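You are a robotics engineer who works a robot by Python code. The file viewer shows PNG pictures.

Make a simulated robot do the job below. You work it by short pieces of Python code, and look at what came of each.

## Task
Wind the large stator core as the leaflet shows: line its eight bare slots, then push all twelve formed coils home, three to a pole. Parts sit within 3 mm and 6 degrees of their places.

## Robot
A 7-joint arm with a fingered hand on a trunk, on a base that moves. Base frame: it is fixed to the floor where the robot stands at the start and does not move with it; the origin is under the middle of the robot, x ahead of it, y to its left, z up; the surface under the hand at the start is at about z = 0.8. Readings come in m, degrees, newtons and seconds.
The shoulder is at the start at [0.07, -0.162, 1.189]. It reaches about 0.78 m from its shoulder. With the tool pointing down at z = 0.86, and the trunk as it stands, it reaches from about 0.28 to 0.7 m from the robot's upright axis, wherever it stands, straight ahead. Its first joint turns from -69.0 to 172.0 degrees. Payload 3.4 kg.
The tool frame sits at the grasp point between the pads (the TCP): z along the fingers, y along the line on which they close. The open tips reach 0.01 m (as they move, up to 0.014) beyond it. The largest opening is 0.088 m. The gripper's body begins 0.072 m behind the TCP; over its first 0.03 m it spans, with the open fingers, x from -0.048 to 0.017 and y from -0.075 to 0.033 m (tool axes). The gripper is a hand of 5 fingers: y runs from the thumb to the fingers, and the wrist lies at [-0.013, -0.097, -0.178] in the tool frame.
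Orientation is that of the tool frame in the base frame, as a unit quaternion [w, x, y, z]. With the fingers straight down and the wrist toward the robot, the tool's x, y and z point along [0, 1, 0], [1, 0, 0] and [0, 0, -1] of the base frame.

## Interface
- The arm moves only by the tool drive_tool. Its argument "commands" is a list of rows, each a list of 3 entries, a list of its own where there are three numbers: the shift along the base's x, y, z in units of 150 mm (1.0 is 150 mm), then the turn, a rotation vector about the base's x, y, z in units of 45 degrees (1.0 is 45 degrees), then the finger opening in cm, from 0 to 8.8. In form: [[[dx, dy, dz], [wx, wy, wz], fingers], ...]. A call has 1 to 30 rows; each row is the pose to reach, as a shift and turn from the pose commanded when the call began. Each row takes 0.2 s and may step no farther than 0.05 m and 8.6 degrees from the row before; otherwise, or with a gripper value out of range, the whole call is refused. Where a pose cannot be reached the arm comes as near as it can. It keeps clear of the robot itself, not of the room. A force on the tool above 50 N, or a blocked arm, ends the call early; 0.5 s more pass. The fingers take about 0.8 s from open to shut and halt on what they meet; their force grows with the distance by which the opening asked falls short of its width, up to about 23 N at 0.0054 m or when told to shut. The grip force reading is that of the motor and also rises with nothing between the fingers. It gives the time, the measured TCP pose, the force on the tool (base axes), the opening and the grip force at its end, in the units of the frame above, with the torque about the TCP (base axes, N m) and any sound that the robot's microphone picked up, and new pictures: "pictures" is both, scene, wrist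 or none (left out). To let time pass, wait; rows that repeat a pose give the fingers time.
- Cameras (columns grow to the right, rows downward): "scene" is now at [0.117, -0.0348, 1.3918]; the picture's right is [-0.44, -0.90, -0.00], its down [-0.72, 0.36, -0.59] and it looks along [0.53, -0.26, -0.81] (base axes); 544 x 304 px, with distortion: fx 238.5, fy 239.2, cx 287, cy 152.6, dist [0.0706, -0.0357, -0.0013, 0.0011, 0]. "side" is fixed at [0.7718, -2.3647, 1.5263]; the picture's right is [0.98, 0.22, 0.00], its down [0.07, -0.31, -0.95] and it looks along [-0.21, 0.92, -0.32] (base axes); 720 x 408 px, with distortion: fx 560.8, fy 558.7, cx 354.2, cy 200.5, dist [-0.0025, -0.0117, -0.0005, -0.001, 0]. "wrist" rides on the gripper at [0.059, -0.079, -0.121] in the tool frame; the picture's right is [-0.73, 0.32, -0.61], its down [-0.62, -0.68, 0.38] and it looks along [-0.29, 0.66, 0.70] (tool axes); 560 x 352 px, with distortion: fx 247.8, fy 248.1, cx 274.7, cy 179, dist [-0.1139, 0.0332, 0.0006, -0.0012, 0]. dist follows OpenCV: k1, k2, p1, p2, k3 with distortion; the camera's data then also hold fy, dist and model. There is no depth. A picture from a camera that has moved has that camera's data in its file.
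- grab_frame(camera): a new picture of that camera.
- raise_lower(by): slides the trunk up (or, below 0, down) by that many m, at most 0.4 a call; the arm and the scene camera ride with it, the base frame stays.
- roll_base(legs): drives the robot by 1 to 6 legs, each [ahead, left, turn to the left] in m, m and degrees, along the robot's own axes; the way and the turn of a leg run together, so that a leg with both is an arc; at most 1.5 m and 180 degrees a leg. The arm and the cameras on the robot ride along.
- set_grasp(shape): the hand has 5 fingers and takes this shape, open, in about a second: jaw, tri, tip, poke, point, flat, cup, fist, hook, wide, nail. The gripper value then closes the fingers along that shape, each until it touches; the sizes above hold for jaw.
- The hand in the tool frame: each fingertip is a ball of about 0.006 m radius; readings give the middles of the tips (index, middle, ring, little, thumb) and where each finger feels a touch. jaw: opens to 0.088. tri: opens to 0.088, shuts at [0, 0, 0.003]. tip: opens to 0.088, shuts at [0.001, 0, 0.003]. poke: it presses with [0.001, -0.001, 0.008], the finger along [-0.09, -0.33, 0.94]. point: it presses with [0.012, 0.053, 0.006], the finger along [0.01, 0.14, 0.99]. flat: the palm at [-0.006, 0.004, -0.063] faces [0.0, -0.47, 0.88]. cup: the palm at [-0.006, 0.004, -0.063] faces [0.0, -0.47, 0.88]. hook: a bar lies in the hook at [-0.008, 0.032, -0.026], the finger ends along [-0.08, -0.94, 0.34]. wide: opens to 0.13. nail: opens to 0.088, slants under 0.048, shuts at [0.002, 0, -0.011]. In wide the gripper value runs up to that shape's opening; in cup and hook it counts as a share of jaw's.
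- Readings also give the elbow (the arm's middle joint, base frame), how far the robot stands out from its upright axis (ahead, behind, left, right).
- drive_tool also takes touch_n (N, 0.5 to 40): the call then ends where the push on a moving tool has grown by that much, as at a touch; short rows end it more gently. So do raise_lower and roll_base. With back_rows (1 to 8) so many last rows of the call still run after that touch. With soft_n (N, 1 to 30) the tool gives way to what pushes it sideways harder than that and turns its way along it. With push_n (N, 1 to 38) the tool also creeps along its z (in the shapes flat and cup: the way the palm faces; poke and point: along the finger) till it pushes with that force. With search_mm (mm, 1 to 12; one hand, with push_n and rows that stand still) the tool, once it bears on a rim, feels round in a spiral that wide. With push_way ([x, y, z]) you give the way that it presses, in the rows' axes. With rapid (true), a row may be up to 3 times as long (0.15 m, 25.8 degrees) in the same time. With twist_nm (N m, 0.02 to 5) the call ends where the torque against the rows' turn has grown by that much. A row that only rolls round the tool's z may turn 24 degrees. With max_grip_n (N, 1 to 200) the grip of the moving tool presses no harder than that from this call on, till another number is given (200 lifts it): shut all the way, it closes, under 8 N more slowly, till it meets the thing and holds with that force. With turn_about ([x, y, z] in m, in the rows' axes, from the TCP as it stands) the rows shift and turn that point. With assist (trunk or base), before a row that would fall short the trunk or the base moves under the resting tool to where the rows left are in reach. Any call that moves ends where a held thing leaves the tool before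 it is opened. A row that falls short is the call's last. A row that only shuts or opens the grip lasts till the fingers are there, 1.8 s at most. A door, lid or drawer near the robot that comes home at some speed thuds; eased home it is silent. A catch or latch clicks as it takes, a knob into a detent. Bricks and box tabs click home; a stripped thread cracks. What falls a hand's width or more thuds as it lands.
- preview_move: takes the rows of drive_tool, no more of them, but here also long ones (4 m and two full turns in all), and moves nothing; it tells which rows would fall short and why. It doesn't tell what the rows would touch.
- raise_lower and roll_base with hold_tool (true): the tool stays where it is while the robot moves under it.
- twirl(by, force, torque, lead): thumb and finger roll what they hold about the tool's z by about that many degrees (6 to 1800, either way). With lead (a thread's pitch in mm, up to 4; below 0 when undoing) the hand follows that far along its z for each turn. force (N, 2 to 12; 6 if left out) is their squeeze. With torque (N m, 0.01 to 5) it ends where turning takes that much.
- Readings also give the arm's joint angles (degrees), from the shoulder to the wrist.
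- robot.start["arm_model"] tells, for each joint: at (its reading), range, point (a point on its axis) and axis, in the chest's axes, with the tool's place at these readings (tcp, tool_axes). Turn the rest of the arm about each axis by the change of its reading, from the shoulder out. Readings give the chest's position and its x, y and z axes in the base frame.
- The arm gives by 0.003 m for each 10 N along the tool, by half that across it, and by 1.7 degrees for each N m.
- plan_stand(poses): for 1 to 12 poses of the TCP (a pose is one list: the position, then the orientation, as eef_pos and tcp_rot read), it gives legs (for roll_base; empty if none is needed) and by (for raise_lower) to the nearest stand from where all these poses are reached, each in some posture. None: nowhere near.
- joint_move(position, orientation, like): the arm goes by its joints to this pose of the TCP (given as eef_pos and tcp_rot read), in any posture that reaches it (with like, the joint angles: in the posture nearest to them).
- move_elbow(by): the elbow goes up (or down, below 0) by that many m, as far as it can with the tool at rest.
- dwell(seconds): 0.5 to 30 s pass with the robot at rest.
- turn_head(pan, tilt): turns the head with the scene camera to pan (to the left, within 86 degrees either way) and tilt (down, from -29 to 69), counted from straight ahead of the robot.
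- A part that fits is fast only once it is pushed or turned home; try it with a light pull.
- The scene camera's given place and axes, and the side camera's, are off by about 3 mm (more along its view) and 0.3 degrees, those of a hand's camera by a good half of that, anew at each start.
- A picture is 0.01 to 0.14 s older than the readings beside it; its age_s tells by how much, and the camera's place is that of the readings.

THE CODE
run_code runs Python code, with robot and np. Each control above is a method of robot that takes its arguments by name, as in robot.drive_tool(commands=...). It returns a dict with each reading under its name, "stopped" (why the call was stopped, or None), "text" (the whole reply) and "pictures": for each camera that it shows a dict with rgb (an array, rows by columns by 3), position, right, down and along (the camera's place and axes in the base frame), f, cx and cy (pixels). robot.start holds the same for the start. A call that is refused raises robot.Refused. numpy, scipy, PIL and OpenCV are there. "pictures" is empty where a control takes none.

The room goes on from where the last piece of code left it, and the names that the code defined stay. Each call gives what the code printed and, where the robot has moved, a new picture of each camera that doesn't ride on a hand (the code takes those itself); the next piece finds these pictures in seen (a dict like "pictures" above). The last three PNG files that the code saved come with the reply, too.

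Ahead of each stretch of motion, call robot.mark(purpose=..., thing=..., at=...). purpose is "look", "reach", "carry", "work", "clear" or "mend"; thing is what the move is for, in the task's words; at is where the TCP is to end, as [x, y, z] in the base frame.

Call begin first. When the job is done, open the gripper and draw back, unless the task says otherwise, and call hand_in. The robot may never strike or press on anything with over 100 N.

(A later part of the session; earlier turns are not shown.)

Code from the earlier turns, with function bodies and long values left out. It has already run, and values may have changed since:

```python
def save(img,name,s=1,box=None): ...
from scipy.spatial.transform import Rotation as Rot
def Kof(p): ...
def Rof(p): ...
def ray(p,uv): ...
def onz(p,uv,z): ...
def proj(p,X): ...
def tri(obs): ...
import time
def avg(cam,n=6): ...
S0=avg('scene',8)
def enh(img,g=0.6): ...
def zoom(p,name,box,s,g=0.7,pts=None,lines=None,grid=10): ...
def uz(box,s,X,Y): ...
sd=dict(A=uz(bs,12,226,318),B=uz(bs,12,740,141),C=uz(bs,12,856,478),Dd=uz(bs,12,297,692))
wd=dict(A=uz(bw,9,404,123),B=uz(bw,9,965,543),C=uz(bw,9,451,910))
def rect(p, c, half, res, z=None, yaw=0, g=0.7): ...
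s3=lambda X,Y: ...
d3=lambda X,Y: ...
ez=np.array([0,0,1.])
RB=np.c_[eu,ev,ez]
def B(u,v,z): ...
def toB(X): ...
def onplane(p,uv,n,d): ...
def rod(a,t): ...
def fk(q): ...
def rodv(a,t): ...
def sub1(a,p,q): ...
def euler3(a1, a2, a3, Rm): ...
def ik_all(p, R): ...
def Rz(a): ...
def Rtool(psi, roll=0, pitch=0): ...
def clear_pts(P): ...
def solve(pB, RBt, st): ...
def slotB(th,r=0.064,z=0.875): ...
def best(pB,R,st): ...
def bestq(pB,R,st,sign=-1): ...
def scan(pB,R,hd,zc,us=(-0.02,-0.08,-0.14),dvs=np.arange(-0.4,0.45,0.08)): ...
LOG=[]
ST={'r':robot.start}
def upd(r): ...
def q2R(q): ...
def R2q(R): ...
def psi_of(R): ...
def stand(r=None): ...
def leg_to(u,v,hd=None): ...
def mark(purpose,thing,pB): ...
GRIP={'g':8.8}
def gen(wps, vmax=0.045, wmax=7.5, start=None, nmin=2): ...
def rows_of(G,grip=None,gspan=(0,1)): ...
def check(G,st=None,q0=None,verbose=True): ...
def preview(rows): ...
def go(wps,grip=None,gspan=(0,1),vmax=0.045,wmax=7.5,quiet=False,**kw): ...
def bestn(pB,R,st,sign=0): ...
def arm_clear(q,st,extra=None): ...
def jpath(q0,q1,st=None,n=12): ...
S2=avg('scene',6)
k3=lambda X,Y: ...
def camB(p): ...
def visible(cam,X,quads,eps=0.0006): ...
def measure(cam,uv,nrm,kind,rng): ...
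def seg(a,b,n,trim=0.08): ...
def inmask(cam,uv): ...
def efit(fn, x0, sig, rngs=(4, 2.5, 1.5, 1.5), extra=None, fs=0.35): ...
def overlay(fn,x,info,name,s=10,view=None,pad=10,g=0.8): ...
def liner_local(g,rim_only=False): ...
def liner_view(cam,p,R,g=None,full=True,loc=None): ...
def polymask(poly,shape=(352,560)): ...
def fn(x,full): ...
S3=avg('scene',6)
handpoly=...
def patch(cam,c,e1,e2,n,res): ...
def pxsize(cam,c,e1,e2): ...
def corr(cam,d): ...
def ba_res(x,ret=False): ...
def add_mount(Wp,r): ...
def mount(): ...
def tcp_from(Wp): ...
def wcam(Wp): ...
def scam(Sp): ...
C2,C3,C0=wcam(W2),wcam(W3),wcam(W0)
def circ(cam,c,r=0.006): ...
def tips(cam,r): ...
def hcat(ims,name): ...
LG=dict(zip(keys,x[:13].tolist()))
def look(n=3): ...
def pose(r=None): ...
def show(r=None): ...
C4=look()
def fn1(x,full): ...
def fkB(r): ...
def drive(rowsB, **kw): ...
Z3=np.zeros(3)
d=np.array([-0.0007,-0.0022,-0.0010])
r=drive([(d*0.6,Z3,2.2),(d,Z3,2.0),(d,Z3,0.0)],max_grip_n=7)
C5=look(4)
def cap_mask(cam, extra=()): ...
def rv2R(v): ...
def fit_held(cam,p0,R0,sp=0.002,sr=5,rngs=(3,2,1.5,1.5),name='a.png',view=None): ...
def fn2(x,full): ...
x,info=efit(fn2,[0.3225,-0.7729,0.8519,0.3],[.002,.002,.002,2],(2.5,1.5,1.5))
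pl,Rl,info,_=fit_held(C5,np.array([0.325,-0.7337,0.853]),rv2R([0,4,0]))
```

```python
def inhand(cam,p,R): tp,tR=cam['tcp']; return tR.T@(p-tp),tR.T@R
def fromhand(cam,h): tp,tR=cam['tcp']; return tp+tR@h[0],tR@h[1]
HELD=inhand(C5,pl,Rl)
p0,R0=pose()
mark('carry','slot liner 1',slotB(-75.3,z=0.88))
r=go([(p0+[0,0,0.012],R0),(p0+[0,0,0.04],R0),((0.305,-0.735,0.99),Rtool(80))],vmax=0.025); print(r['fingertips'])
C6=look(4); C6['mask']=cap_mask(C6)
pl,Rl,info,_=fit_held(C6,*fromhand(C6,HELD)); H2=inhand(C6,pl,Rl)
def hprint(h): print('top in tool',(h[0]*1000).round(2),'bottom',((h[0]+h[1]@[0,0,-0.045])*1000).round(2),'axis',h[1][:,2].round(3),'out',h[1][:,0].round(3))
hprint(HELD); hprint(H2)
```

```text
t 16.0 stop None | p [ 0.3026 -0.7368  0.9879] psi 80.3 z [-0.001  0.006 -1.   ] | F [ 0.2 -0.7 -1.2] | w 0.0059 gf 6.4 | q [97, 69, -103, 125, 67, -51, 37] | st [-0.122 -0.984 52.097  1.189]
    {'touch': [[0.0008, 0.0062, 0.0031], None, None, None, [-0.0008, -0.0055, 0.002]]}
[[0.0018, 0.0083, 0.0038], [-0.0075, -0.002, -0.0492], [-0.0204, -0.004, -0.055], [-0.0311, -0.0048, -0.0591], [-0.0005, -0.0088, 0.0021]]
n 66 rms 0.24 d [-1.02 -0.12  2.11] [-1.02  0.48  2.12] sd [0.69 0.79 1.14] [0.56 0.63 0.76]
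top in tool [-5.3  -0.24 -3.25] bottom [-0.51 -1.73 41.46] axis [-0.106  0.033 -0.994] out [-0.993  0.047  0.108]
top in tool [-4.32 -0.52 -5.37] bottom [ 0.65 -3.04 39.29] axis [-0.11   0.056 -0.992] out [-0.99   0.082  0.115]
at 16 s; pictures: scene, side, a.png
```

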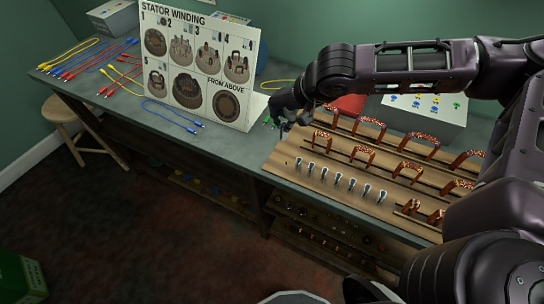

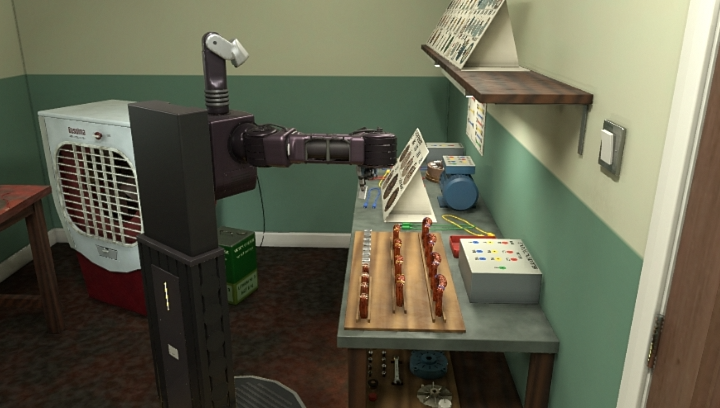

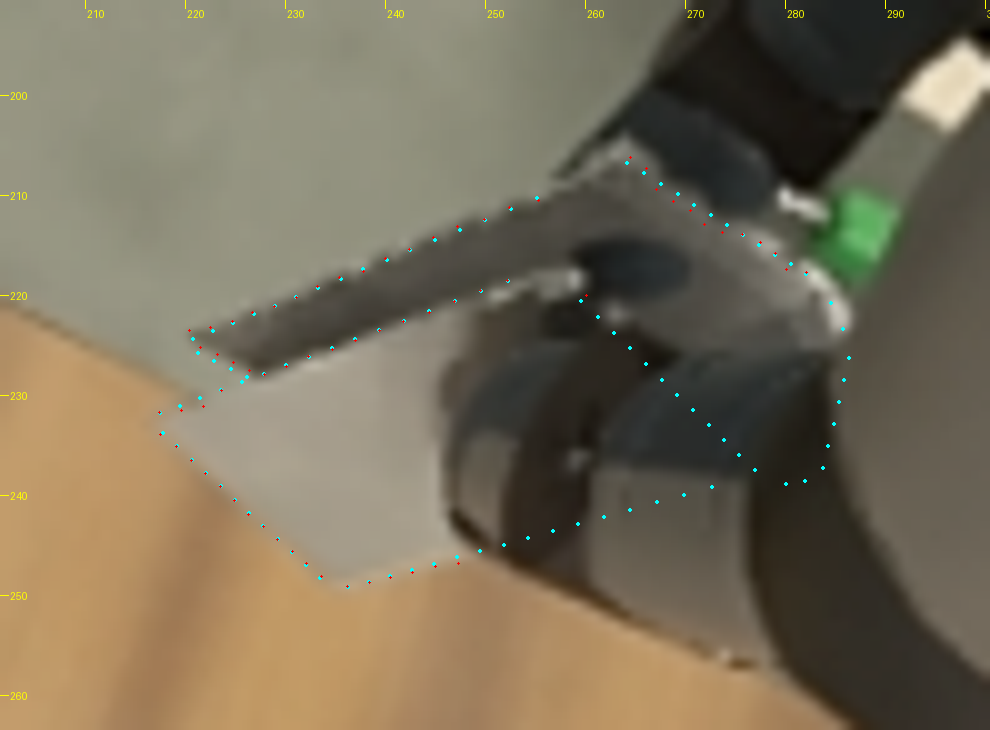

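```python
def leg_states(s,L,n=25):
    out=[]
    for t in np.linspace(0,1,n):
        th=np.radians(L[2])*t; d=np.array(L[:2])*t
        if abs(th)>1e-6: d=np.array([[np.sin(th),-(1-np.cos(th))],[1-np.cos(th),np.sin(th)]])/th@d
        w=Rz(s[2])@np.r_[d,0]; out.append((s[0]+w[0],s[1]+w[1],s[2]+np.degrees(th),s[3]))
    return out
def drive_check(legs,q=None,s=None,below=0.05):
    q=q if q is not None else ST['r']['joint angles']; s=s or stand(); S_=[]
    for L in legs: S_+=leg_states(s,L); s=S_[-1]
    res=[arm_clear(q,a) for a in S_]
    part=min(clear_pts(np.array([p-ez*below]))[0] for p,R,a,h in res)
    tin=min(np.hypot(a[0]+0.42,a[1]-0.23) for a in S_)-0.261
    print('drive: arm %.3f hand %.3f part %.3f base umax %.3f tin %.3f'%(min(r[2] for r in res),min(r[3] for r in res),part,max(a[0] for a in S_),tin),'end tcp',res[-1][0].round(3),'psi %.0f'%psi_of(res[-1][1]))
    return s,res[-1][:2]
for sv in (0.10,0.16,0.22):
    L=leg_to(-0.03,sv); s,tp=drive_check([L])
    tg=slotB(-75.3,z=0.93)
    G=gen([((0.58,0.08,0.97),Rtool(35)),(tg,Rtool(14.7)),(tg-[0,0,0.055],Rtool(14.7))],start=tp); check(G,s)
```

```text
drive: arm 0.110 hand 0.056 part 0.082 base umax -0.030 tin 0.150 end tcp [0.393 0.348 0.99 ] psi 80
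margin/step/clear [(18, 3, 11), (16, 6, 12), (16, 7, 12), (17, 8, 12), (19, 5, 12), (23, 4, 12), (27, 4, 10), (27, 5, 9), (27, 6, 7), (30, 8, 5), (33, 9, 3), (28, 8, 1), (21, 7, 0), (16, 4, 0)] q [ 106.  101. -131.   74.   82.  -29.   20.]
drive: arm 0.113 hand 0.060 part 0.086 base umax -0.030 tin 0.135 end tcp [0.393 0.408 0.99 ] psi 80
margin/step/clear [(17, 3, 11), (15, 6, 12), (13, 11, 14), (14, 8, 13), (15, 7, 13), (19, 6, 13), (20, 4, 13), (20, 5, 12), (20, 6, 10), (20, 7, 7), (21, 9, 5), (25, 11, 3), (23, 9, 1), (15, 7, 0), (11, 4, 0)] q [ 132.  112. -136.   66.   81.  -42.   -3.]
drive: arm 0.115 hand 0.060 part 0.086 base umax -0.030 tin 0.129 end tcp [0.393 0.468 0.99 ] psi 80
margin/step/clear [(17, 3, 11), (14, 6, 12), (12, 15, 14), (11, 9, 15), (12, 8, 15), (15, 7, 14), (18, 4, 14), (19, 4, 13), (19, 5, 13), (19, 6, 12), (19, 7, 10), (19, 9, 8), (20, 10, 6), (24, 12, 4), (26, 10, 2), (18, 7, 1), (14, 4, 1)] q [ 136.  114. -132.   52.   89.  -46.  -22.]
at 16 s; pictures: none, as the robot has not moved
```

```python
def listq(p,R,st,step=4):
    q,m,cl,el=solve(p,R,st); ok=(q[:,2]<10)&(q[:,5]<0)&(q[:,4]>-20)
    for i in np.where(ok)[0][::step]: print('   ',q[i].round().astype(int),'m',int(m[i]),'cl %.3f'%cl[i],el[i].round(2))
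for th,ps in ((-75.3,14.7),(-120.3,-30.3)):
  for hd,sv,zc in ((52,0.15,1.19),(52,0.15,1.27),(35,0.25,1.22)):
    print(th,ps,hd,sv,zc); listq(slotB(th),Rtool(ps),(-0.02,sv,hd,zc),5)
```

```text
-75.3 14.7 52 0.15 1.19
    [ 135  116 -134   71   73  -45    1] m 13 cl -0.004 [ 0.33 -0.12  1.1 ]
    [ 147  121 -132   71   64  -54   -3] m 14 cl -0.001 [ 0.33 -0.11  1.06]
    [ 158  126 -128   71   56  -62   -9] m 12 cl 0.005 [ 0.33 -0.09  1.03]
    [ 168  131 -124   71   47  -69  -15] m 1 cl 0.013 [ 0.33 -0.06  1.01]
    [ 42 100 -90  71 128 -13 -12] m 35 cl 0.015 [ 0.38 -0.1   1.21]
    [  82  102 -117   71  103  -21    2] m 30 cl 0.006 [ 0.36 -0.12  1.18]
    [ 108  107 -130   71   89  -31    5] m 17 cl -0.002 [ 0.35 -0.13  1.15]
    [ 126  112 -134   71   79  -40    3] m 13 cl -0.004 [ 0.34 -0.13  1.12]
-75.3 14.7 52 0.15 1.27
    [-32  86 -21  58 155  -9 -40] m 9 cl 0.020 [ 0.39 -0.08  1.23]
    [-41  79   1  58 116 -15 -13] m 25 cl 0.016 [ 0.38 -0.09  1.21]
    [ 157  124 -147   58   67  -43  -11] m 0 cl 0.008 [ 0.33 -0.09  1.12]
    [ 164  129 -139   58   58  -50  -16] m 6 cl 0.013 [ 0.33 -0.07  1.09]
-75.3 14.7 35 0.25 1.22
    [ 13  69 -12  47  88 -43 -24] m 26 cl 0.019 [ 0.34 -0.05  1.12]
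    [ 12  64   3  47  76 -49 -26] m 26 cl 0.020 [ 0.33 -0.04  1.09]
    [  74   78 -118   47  151  -24  -43] m 12 cl 0.023 [ 0.37 -0.04  1.18]
    [ 46  79 -78  47 128 -29 -33] m 26 cl 0.020 [ 0.35 -0.05  1.17]
    [ 25  76 -42  47 109 -34 -27] m 26 cl 0.019 [ 0.34 -0.05  1.15]
    [ 15  71 -19  47  94 -40 -25] m 26 cl 0.019 [ 0.34 -0.05  1.12]
-120.3 -30.3 52 0.15 1.19
    [ 127  117 -135   95   37  -69   78] m 11 cl 0.055 [ 0.32 -0.14  1.1 ]
    [ 141  124 -136   95   31  -76   67] m 4 cl 0.057 [ 0.31 -0.12  1.06]
    [ 153  131 -134   95   24  -81   57] m 0 cl 0.063 [ 0.3  -0.1   1.01]
    [ -51  128  -45   95    6  -16 -164] m 7 cl 0.069 [0.44 0.07 1.29]
    [-33 118 -45  95  38 -23 149] m 23 cl 0.083 [0.42 0.   1.29]
    [-15 111 -50  95  46 -31 129] m 35 cl 0.084 [ 0.41 -0.04  1.27]
    [ 12 106 -65  95  49 -40 115] m 41 cl 0.077 [ 0.39 -0.08  1.25]
    [ 52 104 -93  95  47 -48 104] m 32 cl 0.066 [ 0.37 -0.11  1.22]
    [  91  106 -119   95   45  -57   94] m 23 cl 0.059 [ 0.35 -0.13  1.18]
    [ 116  112 -131   95   40  -65   84] m 15 cl 0.055 [ 0.33 -0.14  1.13]
-120.3 -30.3 52 0.15 1.27
    [ 152  131 -147   85   21  -67   65] m 0 cl 0.069 [ 0.3  -0.1   1.09]
    [ 160  139 -141   85   15  -70   54] m 6 cl 0.076 [ 0.29 -0.07  1.06]
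    [ 168  145 -134   85    8  -73   43] m 1 cl 0.083 [ 0.28 -0.04  1.03]
    [-61 110 -21  85  30 -25 157] m 5 cl 0.068 [0.44 0.   1.3 ]
    [-49 102 -21  85  37 -31 138] m 17 cl 0.084 [ 0.42 -0.04  1.29]
    [ -6  93 -51  85  39 -38 123] m 43 cl 0.079 [ 0.4  -0.07  1.27]
-120.3 -30.3 35 0.25 1.22
    [-14  71   5  80  38 -59  68] m 21 cl 0.076 [ 0.3  -0.08  1.12]
    [ 35  87 -68  80  48 -45  87] m 36 cl 0.078 [ 0.33 -0.07  1.19]
    [-14  80  -7  80  44 -52  77] m 28 cl 0.076 [ 0.31 -0.08  1.16]
    [-64 128 -23  80  21 -12 169] m 1 cl 0.091 [0.41 0.05 1.28]
    [-59 120 -15  80  44 -18 134] m 7 cl 0.091 [0.4  0.02 1.27]
    [-55 111  -7  80  51 -25 115] m 11 cl 0.088 [ 0.38 -0.02  1.26]
    [-54 102   4  80  52 -34 102] m 11 cl 0.083 [ 0.36 -0.05  1.24]
at 16 s; pictures: none, as the robot has not moved
```

```python
def roll(legs):
    r=upd(robot.roll_base(legs=legs)); show(); return r
L=leg_to(-0.03,0.14); s,tp=drive_check([L])
tg=slotB(-120.3,z=0.925)
G=gen([((0.53,0.12,0.975),Rtool(15)),(tg,Rtool(-30.3)),(tg-[0,0,0.05],Rtool(-30.3))],start=tp); check(G,s)
mark('carry','slot liner 1',slotB(-120.3,z=0.88))
r=roll([L])
C7=look(4); C7['mask']=cap_mask(C7)
pl,Rl,info,_=fit_held(C7,*fromhand(C7,H2)); H3=inhand(C7,pl,Rl); hprint(H3)
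S4=avg('scene',6); zoom(S4,'b.png',(0,0,544,304),2.5,grid=20)
G=gen([((0.53,0.12,0.975),Rtool(15)),(tg,Rtool(-30.3)),(tg-[0,0,0.05],Rtool(-30.3))]); check(G); preview(rows_of(G))
```

```text
drive: arm 0.112 hand 0.059 part 0.083 base umax -0.030 tin 0.139 end tcp [0.393 0.388 0.99 ] psi 80
margin/step/clear [(17, 2, 11), (14, 5, 12), (12, 6, 13), (10, 25, 13), (7, 8, 12), (9, 7, 12), (8, 9, 13), (9, 10, 13), (10, 7, 14), (11, 6, 14), (11, 4, 13), (12, 4, 12), (12, 4, 11), (13, 5, 10), (14, 6, 8), (17, 6, 6), (22, 6, 6), (25, 3, 5)] q [  85.  103. -115.   93.   46.  -56.   95.]
t 22.1 stop None | p [0.3996 0.411  0.988 ] psi 80.8 z [ 0.001  0.006 -1.   ] | F [0.2 0.5 0.8] | w 0.0057 gf 7.4 | q [97, 69, -103, 125, 67, -51, 37] | st [-0.023  0.159 52.659  1.189]
    {'touch': [[0.0006, 0.0068, 0.0038], None, None, None, [0.0012, -0.0052, 0.0019]]}
n 55 rms 0.23 d [-1.32 -0.87  0.33] [ 0.87 -0.85 -2.81] sd [0.73 0.87 1.24] [0.59 0.6  0.74]
top in tool [-3.15 -1.59 -5.7 ] bottom [ 1.35 -3.09 39.05] axis [-0.1    0.034 -0.994] out [-0.994  0.035  0.101]
margin/step/clear [(17, 2, 11), (14, 5, 11), (11, 6, 13), (1, 33, 13), (7, 10, 12), (7, 8, 12), (7, 7, 13), (8, 8, 14), (9, 6, 14), (10, 5, 14), (11, 4, 14), (11, 4, 13), (12, 4, 11), (12, 5, 10), (13, 6, 9), (17, 6, 7), (21, 6, 6), (25, 3, 6)] q [  92.  108. -119.   93.   45.  -56.   91.]
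preview: every row is in reach
at 22 s; pictures: scene, side, a.png, b.png
```

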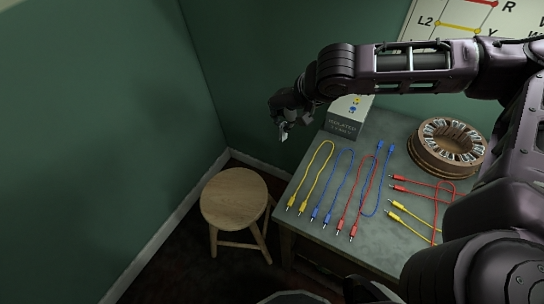

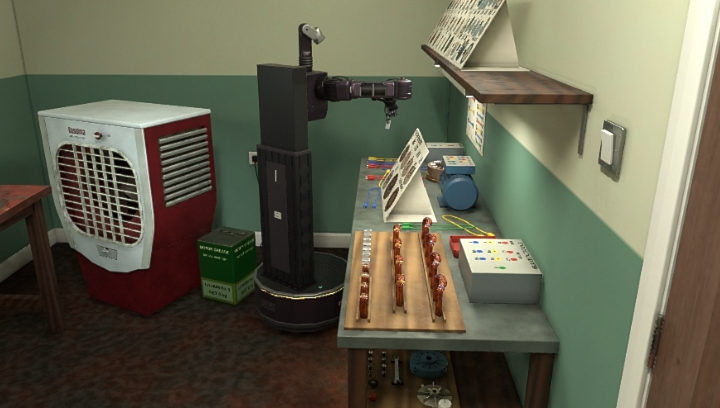

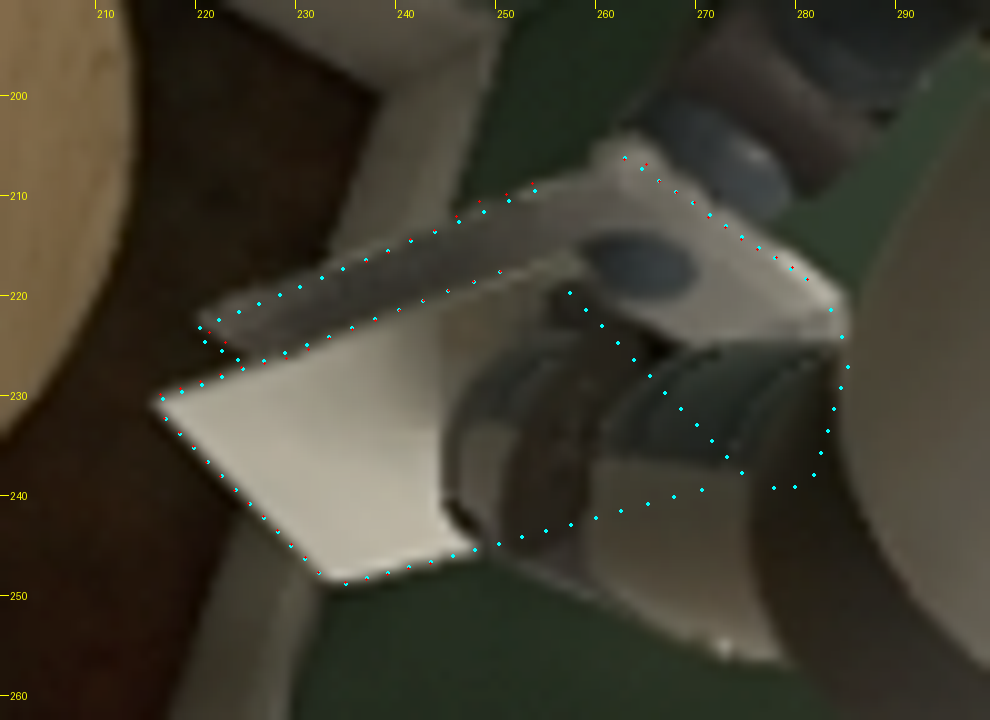

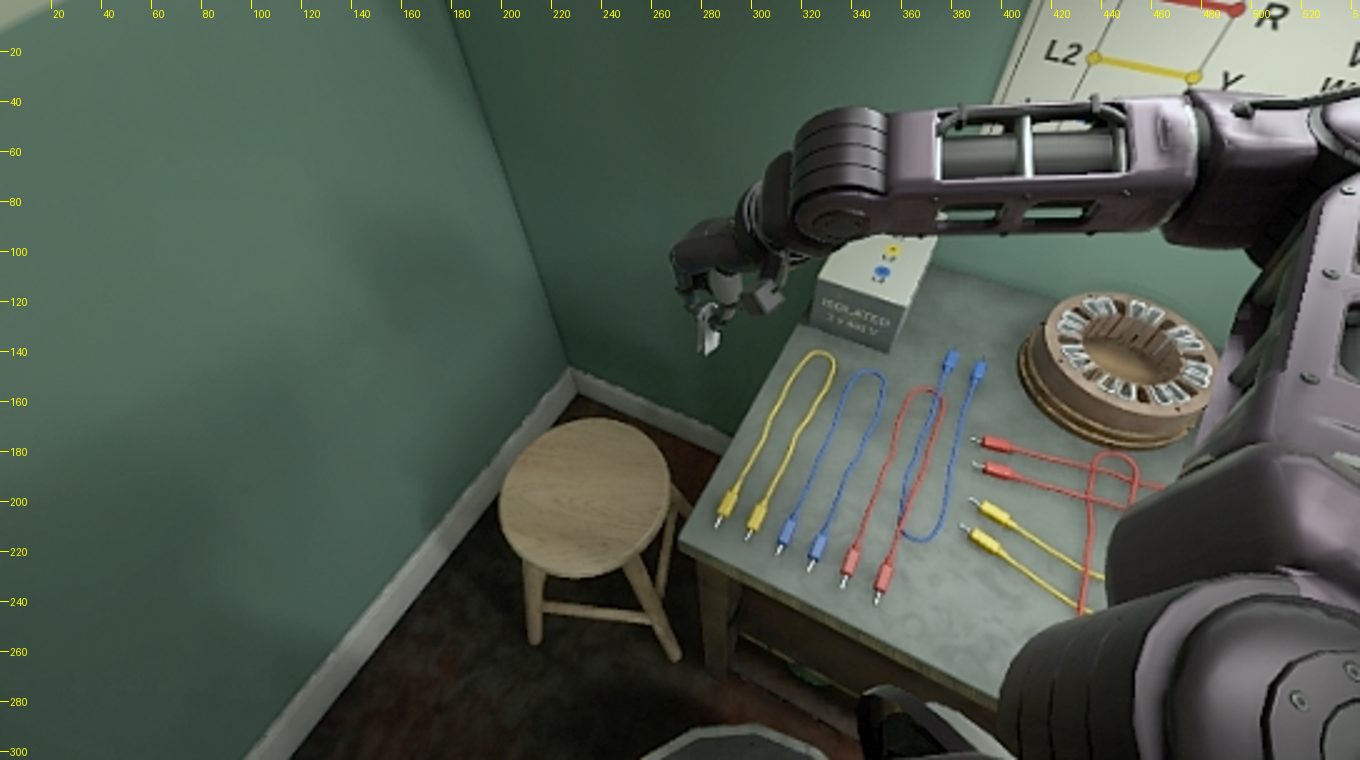

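```python
CG=dict(Ro=89.0,Ri=50.5,r0=67.5,dz=3.0,sfy=3.9,scx=5.3,scy=6.6,sbx=8.0,Hc=42.0)
LINED={k:True for k in range(24) if k%3!=1}   # slot k lies at yaw+7.5+15k
def slot_ang(yaw,k): return yaw+7.5+15*k
def core_local(g,lined,skip=()):
    X=[];T=[];K=[];ID=[];Q=[]
    lx,lt,lk,lid,lq=liner_local(LG,True); keep=np.r_[1:12:2,14:20:2,23:34:2]
    for k in range(24):
        if k in skip: continue
        R=Rz(7.5+15*k); o=np.array([g['r0'],0,0])/1000
        if k in lined:
            X.append((lx[keep]+o+[0,0,g['dz']/1000])@R.T); T.append(lt[keep]@R.T); K+=[0]*len(keep); ID+=[k]*len(keep)
            for qd in lq[1::2]:
                qq=qd.copy(); qq[:2,2]=g['dz']/1000-0.0003; qq[2:,2]=0; qq[2:,:2]=qq[1::-1,:2]; Q.append((qq+o)@R.T)
        else:
            for a,b,n in (((-13.9,g['sfy']),(g['scx'],g['scy']),6),((-13.9,-g['sfy']),(g['scx'],-g['scy']),6),((g['sbx'],3.5),(g['sbx'],-3.5),3)):
                p,t=seg((*a,0),(*b,0),n,0.12); X.append((p/1000+o)@R.T); T.append(t@R.T); K+=[1]*n; ID+=[30+k]*n
    a=np.radians(np.arange(0,360,4)+2); c=np.c_[np.cos(a),np.sin(a),0*a]; t=np.c_[-np.sin(a),np.cos(a),0*a]
    X.append(c*g['Ro']/1000); T.append(t); K+=[1]*len(a); ID+=[60]*len(a)
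    a=np.radians((np.arange(24)[:,None]*15+np.array([-3,3])).ravel()); c=np.c_[np.cos(a),np.sin(a),0*a]; t=np.c_[-np.sin(a),np.cos(a),0*a]
    X.append(c*g['Ri']/1000); T.append(t); K+=[1]*len(a); ID+=[61]*len(a)
    return np.vstack(X),np.vstack(T),np.array(K),np.array(ID),np.array(Q)
def core_view(cam,p,R,loc,full=True,occ=None):
    X,T,K,ID,Q=loc
    if not full: return (cam,X@R.T+p)
    Q=Q@R.T+p
    if occ is not None: Q=np.concatenate([Q,occ])
    return (cam,X@R.T+p,T@R.T,K,Q,np.where(ID>=60,0.6,1.0))
CS0,CS4=scam(S0),scam(S4); CS4['mask']=polymask([(497,100),(544,100),(544,304),(440,304),(445,200),(478,176),(490,150)],(304,544))
C0['mask']=polymask(handpoly)
a=np.array([tri([(CS0,sd[k]),(C0,wd[k])])[0] for k in wd]); print(a,(a[0]+a[2])/2)
ck=list(CG)[:8]
def fnc(x,full):
    g=dict(CG); g.update(zip(ck,x[4:12])); loc=core_local(g,LINED)
    return [core_view(c,x[:3],Rz(x[3]),loc,full) for c in (C0,CS0,CS4)]
c0=(a[0]+a[2])/2
t=time.time(); x,info=efit(fnc,[*c0,37.2]+[CG[k] for k in ck],[.003,.003,.003,2]+[1,1,1.5,1,.5,.01,.5,.7],(2,1.5,1.0)); print(time.time()-t,info['n'],info['rms']); print(x[:4],dict(zip(ck,x[4:].round(2).tolist())),info['sd'])
overlay(fnc,x,info,'a.png',view=[0]); overlay(fnc,x,info,'b.png',view=[2])
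```

```text
[[ 0.7252  0.0676  0.8666]
 [ 0.71   -0.0467  0.8674]
 [ 0.5959 -0.0313  0.8669]] [0.6605 0.0182 0.8667]
1.397268295288086 1245 0.20783540129595224
[ 0.6604  0.0179  0.8668 37.4966] {'Ro': 87.91, 'Ri': 49.47, 'r0': 65.99, 'dz': 2.55, 'sfy': 3.84, 'scx': 5.3, 'scy': 6.51, 'sbx': 8.09} [0.0001 0.0001 0.0002 0.0484 0.121  0.1465 0.1266 0.1448 0.1683 0.01   0.166  0.2013]
at 22 s; pictures: a.png, b.png
```

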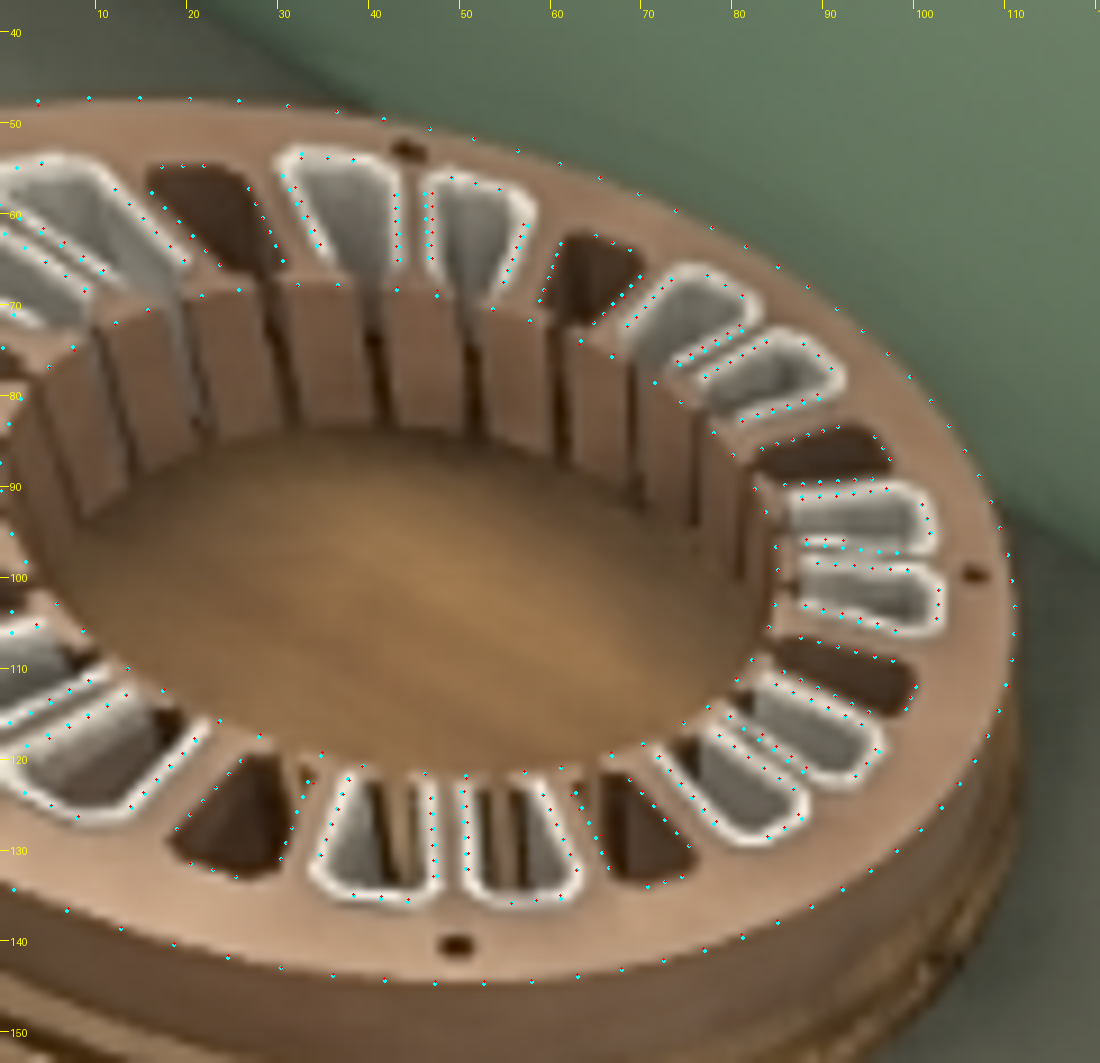

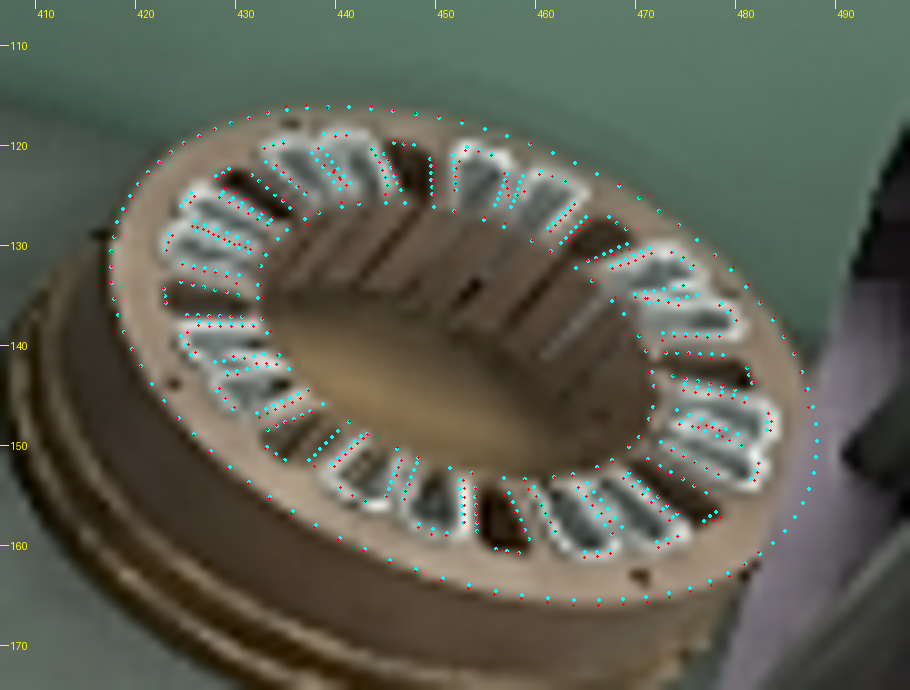

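```python
CG.update(zip(ck,x[4:12].tolist())); CORE=(x[:3].copy(),Rz(x[3])); CB=x[:3].copy()
def liner_target(k,core=None,up=0):
    p,R=core or CORE; Rk=R@Rz(7.5+15*k)
    return p+Rk@np.array([CG['r0'],0,CG['dz']])/1000+R[:,2]*up,Rk
def hand_for(pR,h): R=pR[1]@h[1].T; return pR[0]-R@h[0],R
HELD=(np.mean([HELD[0],H2[0],H3[0]],0),Rot.from_matrix([HELD[1],H2[1],H3[1]]).mean().as_matrix()); hprint(HELD)
tp,tR=hand_for(liner_target(13,up=0.0425+0.012),HELD); print(tp,psi_of(tR),tR[:,2])
wps=[((0.53,0.14,0.98),Rtool(20)),(tp+[-0.005,0.01,0.025],tR),(tp,tR)]
G=gen(wps); check(G)
if preview(rows_of(G)):
    r=go(wps); print(toB(r['elbow']))
    C8=look(5); zoom(C8,'a.png',(0,0,560,352),2.5,grid=20); zoom(C8,'b.png',(170,170,310,290),9)
```

```text
top in tool [-4.26 -0.78 -4.77] bottom [ 0.5  -2.62 39.94] axis [-0.106  0.041 -0.994] out [-0.993  0.055  0.108]
[ 0.6302 -0.0367  0.9186] -33.133562211377836 [-0.0238 -0.1107 -0.9936]
margin/step/clear [(17, 3, 11), (14, 5, 12), (12, 7, 13), (10, 21, 13), (10, 8, 12), (10, 6, 12), (10, 6, 13), (11, 8, 14), (11, 6, 14), (11, 5, 14), (10, 6, 14), (8, 6, 13), (9, 10, 13), (7, 5, 13), (8, 11, 13), (9, 7, 11), (14, 4, 10), (17, 4, 9)] q [ 59. 106. -89.  97.  50. -63.  96.]
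preview: every row is in reach
t 26.9 stop None | p [ 0.6296 -0.0393  0.919 ] psi -33.0 z [-0.025 -0.113 -0.993] | F [ 0.6  0.1 -0.3] | w 0.0057 gf 7.1 | q [86, 106, -111, 96, 45, -68, 93] | st [-0.023  0.157 52.653  1.211]
    {'touch': [[0.001, 0.0055, 0.0028], None, None, None, [0.0012, -0.0057, 0.0019]]}
[ 0.3503 -0.1152  1.2058]
at 27 s; pictures: scene, side, a.png, b.png
```

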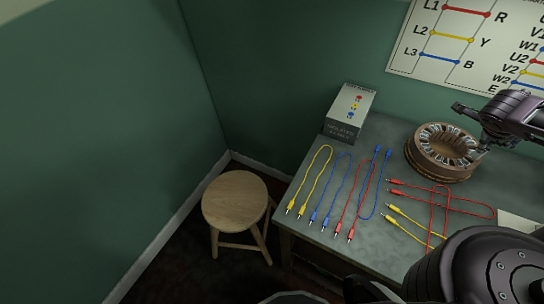

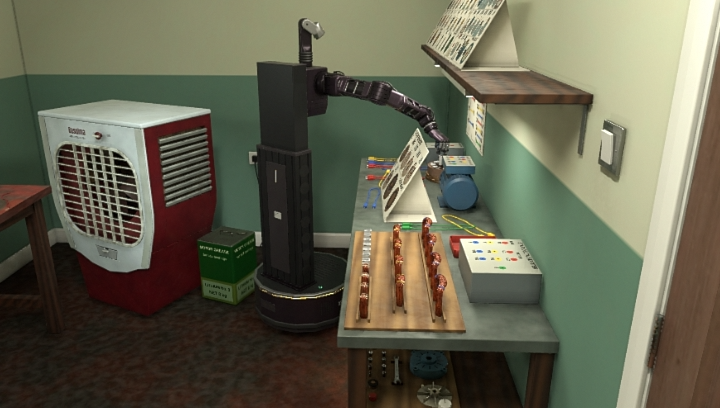

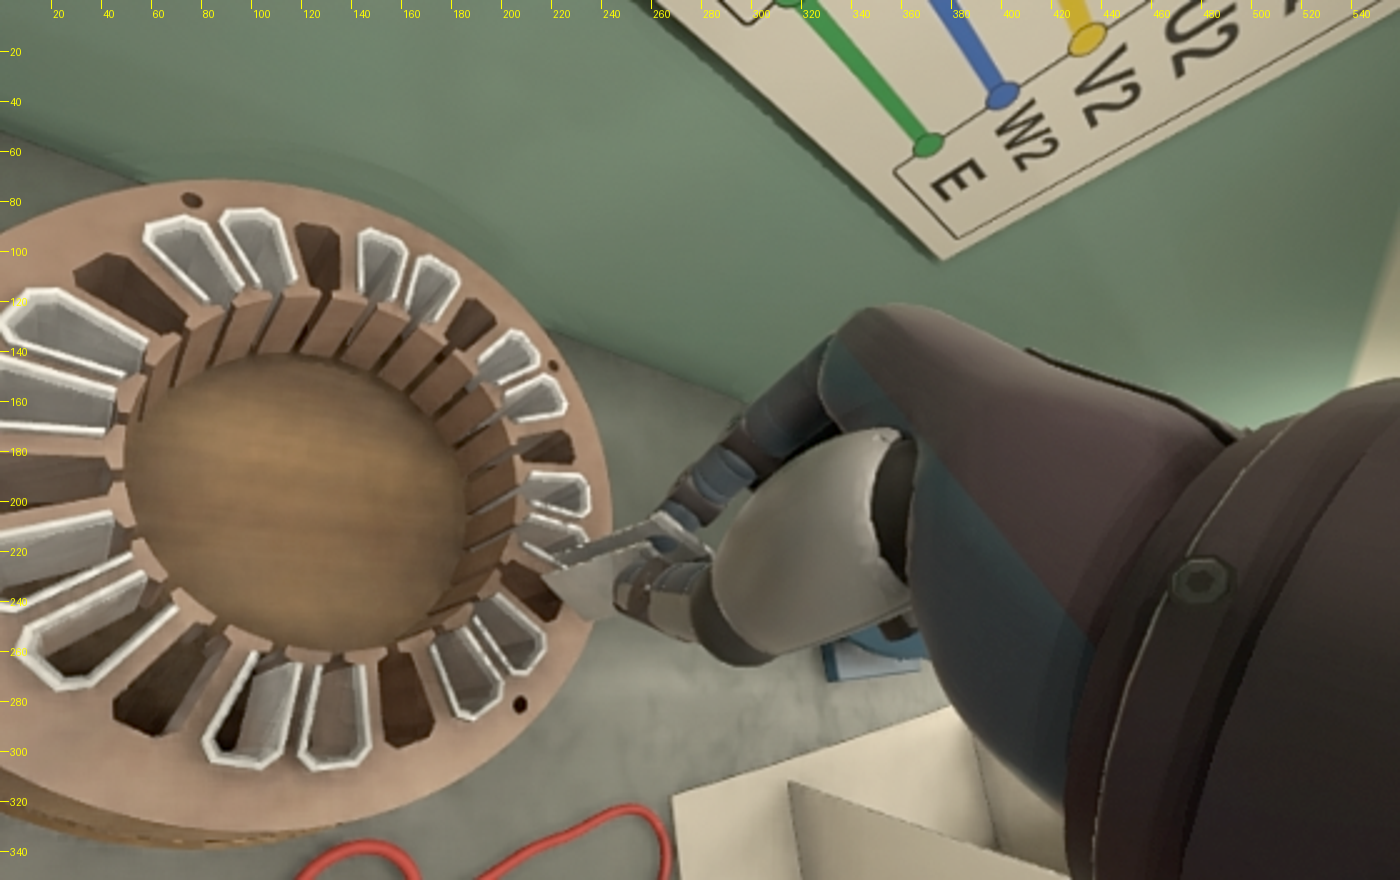

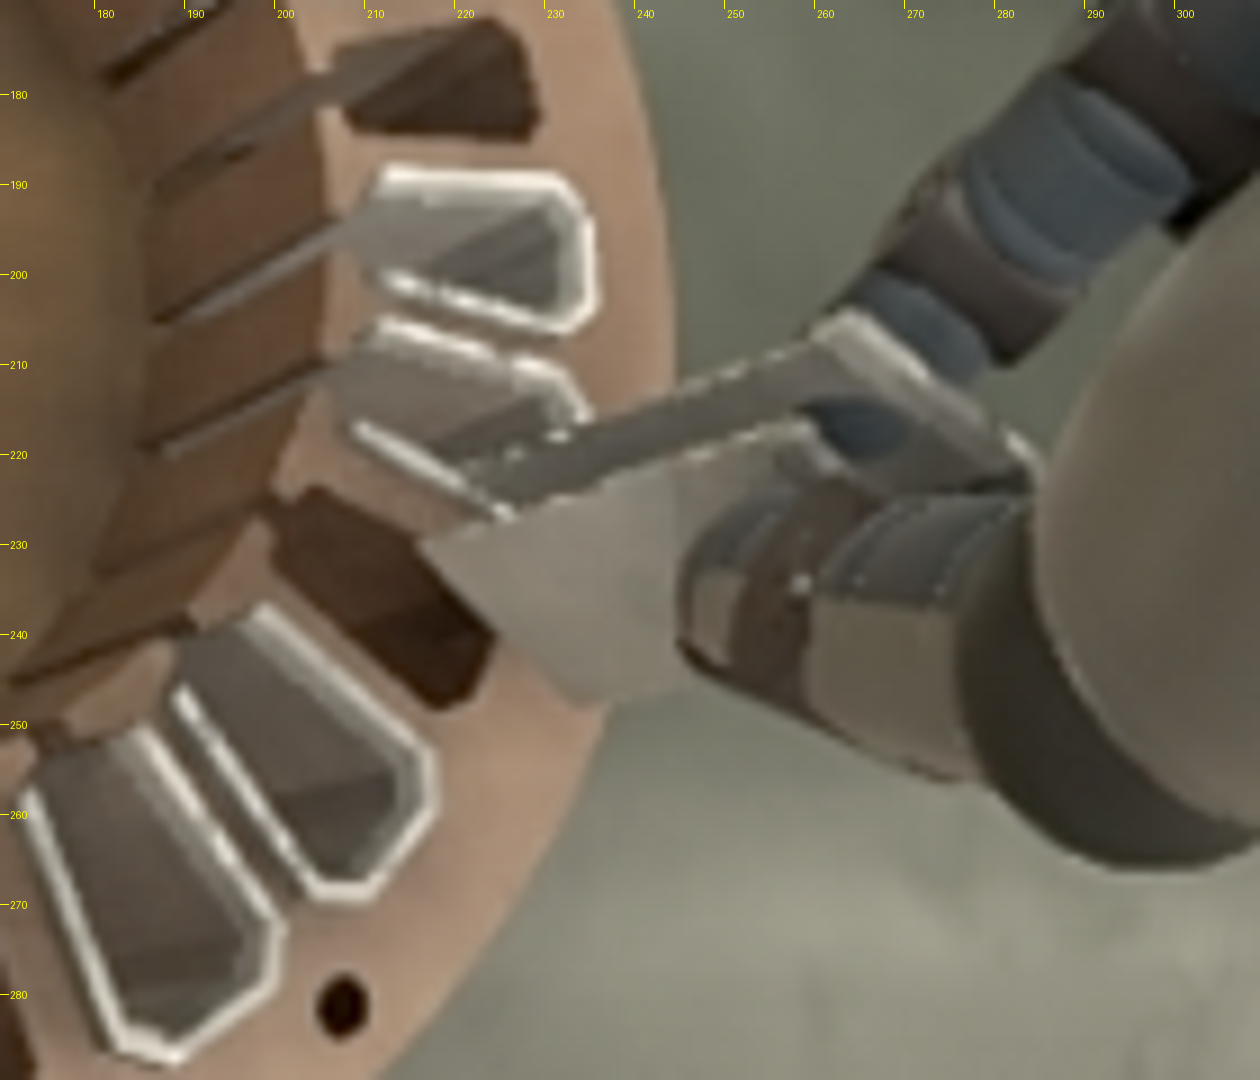

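```python
def offset_poly(P,d):
    P=np.array(P,float); t=np.diff(P,axis=0); t/=np.linalg.norm(t,axis=1,keepdims=True); n=np.c_[-t[:,1],t[:,0]]
    out=[P[0]+n[0]*d]
    for i in range(1,len(P)-1): m=n[i-1]+n[i]; out.append(P[i]+m*d/(m@n[i]))
    out.append(P[-1]+n[-1]*d); return np.array(out)
def sym(a,b,c): return np.array([a,b,c,(c[0],-c[1]),(b[0],-b[1]),(a[0],-a[1])],float)
LG2=dict(wfx=-13.9,wfy=3.7,wcx=5.0,wcy=6.25,wbx=7.7,wby=3.9,t=0.5,H=45.0,fy=4.9,cy=7.5,bx=8.84,cw=0.6)
def liner_view(cam,p,R,g=None,full=True,loc=None,rimstep=True):
    g=g or LG2; H=g['H']
    O=sym((g['wfx'],g['wfy']),(g['wcx'],g['wcy']),(g['wbx'],g['wby'])); I=offset_poly(O,-g['t'])
    M=sym((-13.8,g['fy']),(5.1,g['cy']),(g['bx'],4.88)); MO=offset_poly(M,g['cw'])
    Pg=np.vstack([O,I[::-1]]); Pn=np.roll(Pg,-1,0); e=Pn-Pg; nr=np.c_[-e[:,1],e[:,0]]
    NS=[14,2,6,2,14,0,14,2,6,2,14,0]; c=R.T@(cam['position']-p)*1000; fac=np.sum(nr*(c[:2]-Pg),1)>0
    X=[];T=[];K=[];Wt=[]
    def add(a,b,n,k,w,tr=0.08):
        x,t=seg(a,b,n,tr); X.append(x);T.append(t);K.extend([k]*n);Wt.extend([w]*n)
    for i in range(12):
        if NS[i]: add((*Pg[i],-H),(*Pn[i],-H),NS[i],1,1.0*fac[i],0.08 if NS[i]>2 else .3)
        convex=(e[i-1,0]*e[i,1]-e[i-1,1]*e[i,0])<0
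        add((*Pg[i],-5),(*Pg[i],-H),18,1,1.0*(convex and fac[i]!=fac[i-1]),0.04)
    for i in range(5):
        n=NS[i]; tr=0.08 if n>2 else .3
        add((*M[i],0),(*M[i+1],0),n,0,0.0 if (rimstep and not fac[i]) else 0.5,tr)
        add((*MO[i],0),(*MO[i+1],0),n,1,0.7*(rimstep and not fac[i]),tr)
    X=np.vstack(X)/1000@R.T+p
    if not full: return (cam,X)
    Q=[[(*Pg[i],-1),(*Pn[i],-1),(*Pn[i],-H),(*Pg[i],-H)] for i in range(12)]+[[(*MO[i],-.1),(*MO[i+1],-.1),(*MO[i+1],-2.6),(*MO[i],-2.6)] for i in range(5)]
    return (cam,X,np.vstack(T)@R.T,np.array(K),np.array(Q)/1000@R.T+p,np.array(Wt))
k2=list(LG2)
def fn(x,full):
    g=dict(zip(k2,x[:12])); out=[]; o=x[12:15]; sp=x[15]; 
    for cam,js,d in ((C3,(0,1,2),Z3),(C4,(0,1),x[16:19]),(C5,(1,),x[19:22])):
        for j in js: out.append(liner_view(cam,o+d+[0,-sp*j,0],Rz(x[22]),g,full))
    return out
x,info=efit(fn,list(LG2.values())+[0.3218,-0.7351,0.851,0.03865,0.0006,0.001,0.001,0.0007,0.001,0.002,0.2],[.3,.3,.5,.3,.4,.4,.2,0.5,.3,.3,.3,.3]+[.001,.001,.001,.0003]+[.001]*6+[0.5],(2,1.5,1.2))
print(info['n'],info['rms'],dict(zip(k2,x[:12].round(2).tolist())),x[12:],info['sd'][:12].round(2))
LG2=dict(zip(k2,x[:12].tolist())); overlay(fn,x,info,'a.png',view=[3,4])
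C8['mask']=cap_mask(C8)
def held_occ(cam,h):
    p,R=fromhand(cam,h); return liner_view(cam,p,R)[4]
occ=held_occ(C8,HELD)
def fnc(x,full):
    g=dict(CG); g.update(zip(ck,x[6:14])); loc=core_local(g,LINED)
    return [core_view(C8,CORE[0]+x[:3],rv2R(x[3:6])@CORE[1],loc,full,occ)]
x,info=efit(fnc,[0]*6+[CG[k] for k in ck],[.003,.003,.003,.3,.3,2]+[.15,.3,.3,.5,.5,.01,.5,.7],(4,2,1.5,1.0)); print(info['n'],info['rms']); print(x[:6],dict(zip(ck,x[6:].round(2).tolist())),info['sd'])
overlay(fnc,x,info,'b.png')
```

```text
589 0.17563275538537057 {'wfx': -14.11, 'wfy': 4.03, 'wcx': 5.2, 'wcy': 6.36, 'wbx': 7.4, 'wby': 3.42, 't': 0.65, 'H': 44.12, 'fy': 5.12, 'cy': 7.61, 'bx': 8.89, 'cw': 0.47} [ 0.322  -0.735   0.8511  0.0387  0.0004  0.0008  0.0015  0.0005  0.0008  0.0028 -0.1146] [0.17 0.05 0.21 0.09 0.21 0.25 0.08 0.28 0.09 0.1  0.17 0.12]
350 0.1770760592297344
[ 0.0028  0.0023 -0.0029  0.0581 -0.1209  0.0919] {'Ro': 87.91, 'Ri': 49.73, 'r0': 66.5, 'dz': 2.99, 'sfy': 4.17, 'scx': 5.3, 'scy': 6.69, 'sbx': 8.19} [0.0001 0.0001 0.0003 0.0952 0.098  0.0526 0.1315 0.1065 0.1269 0.1302 0.1111 0.01   0.1164 0.1055]
at 27 s; pictures: a.png, b.png
```

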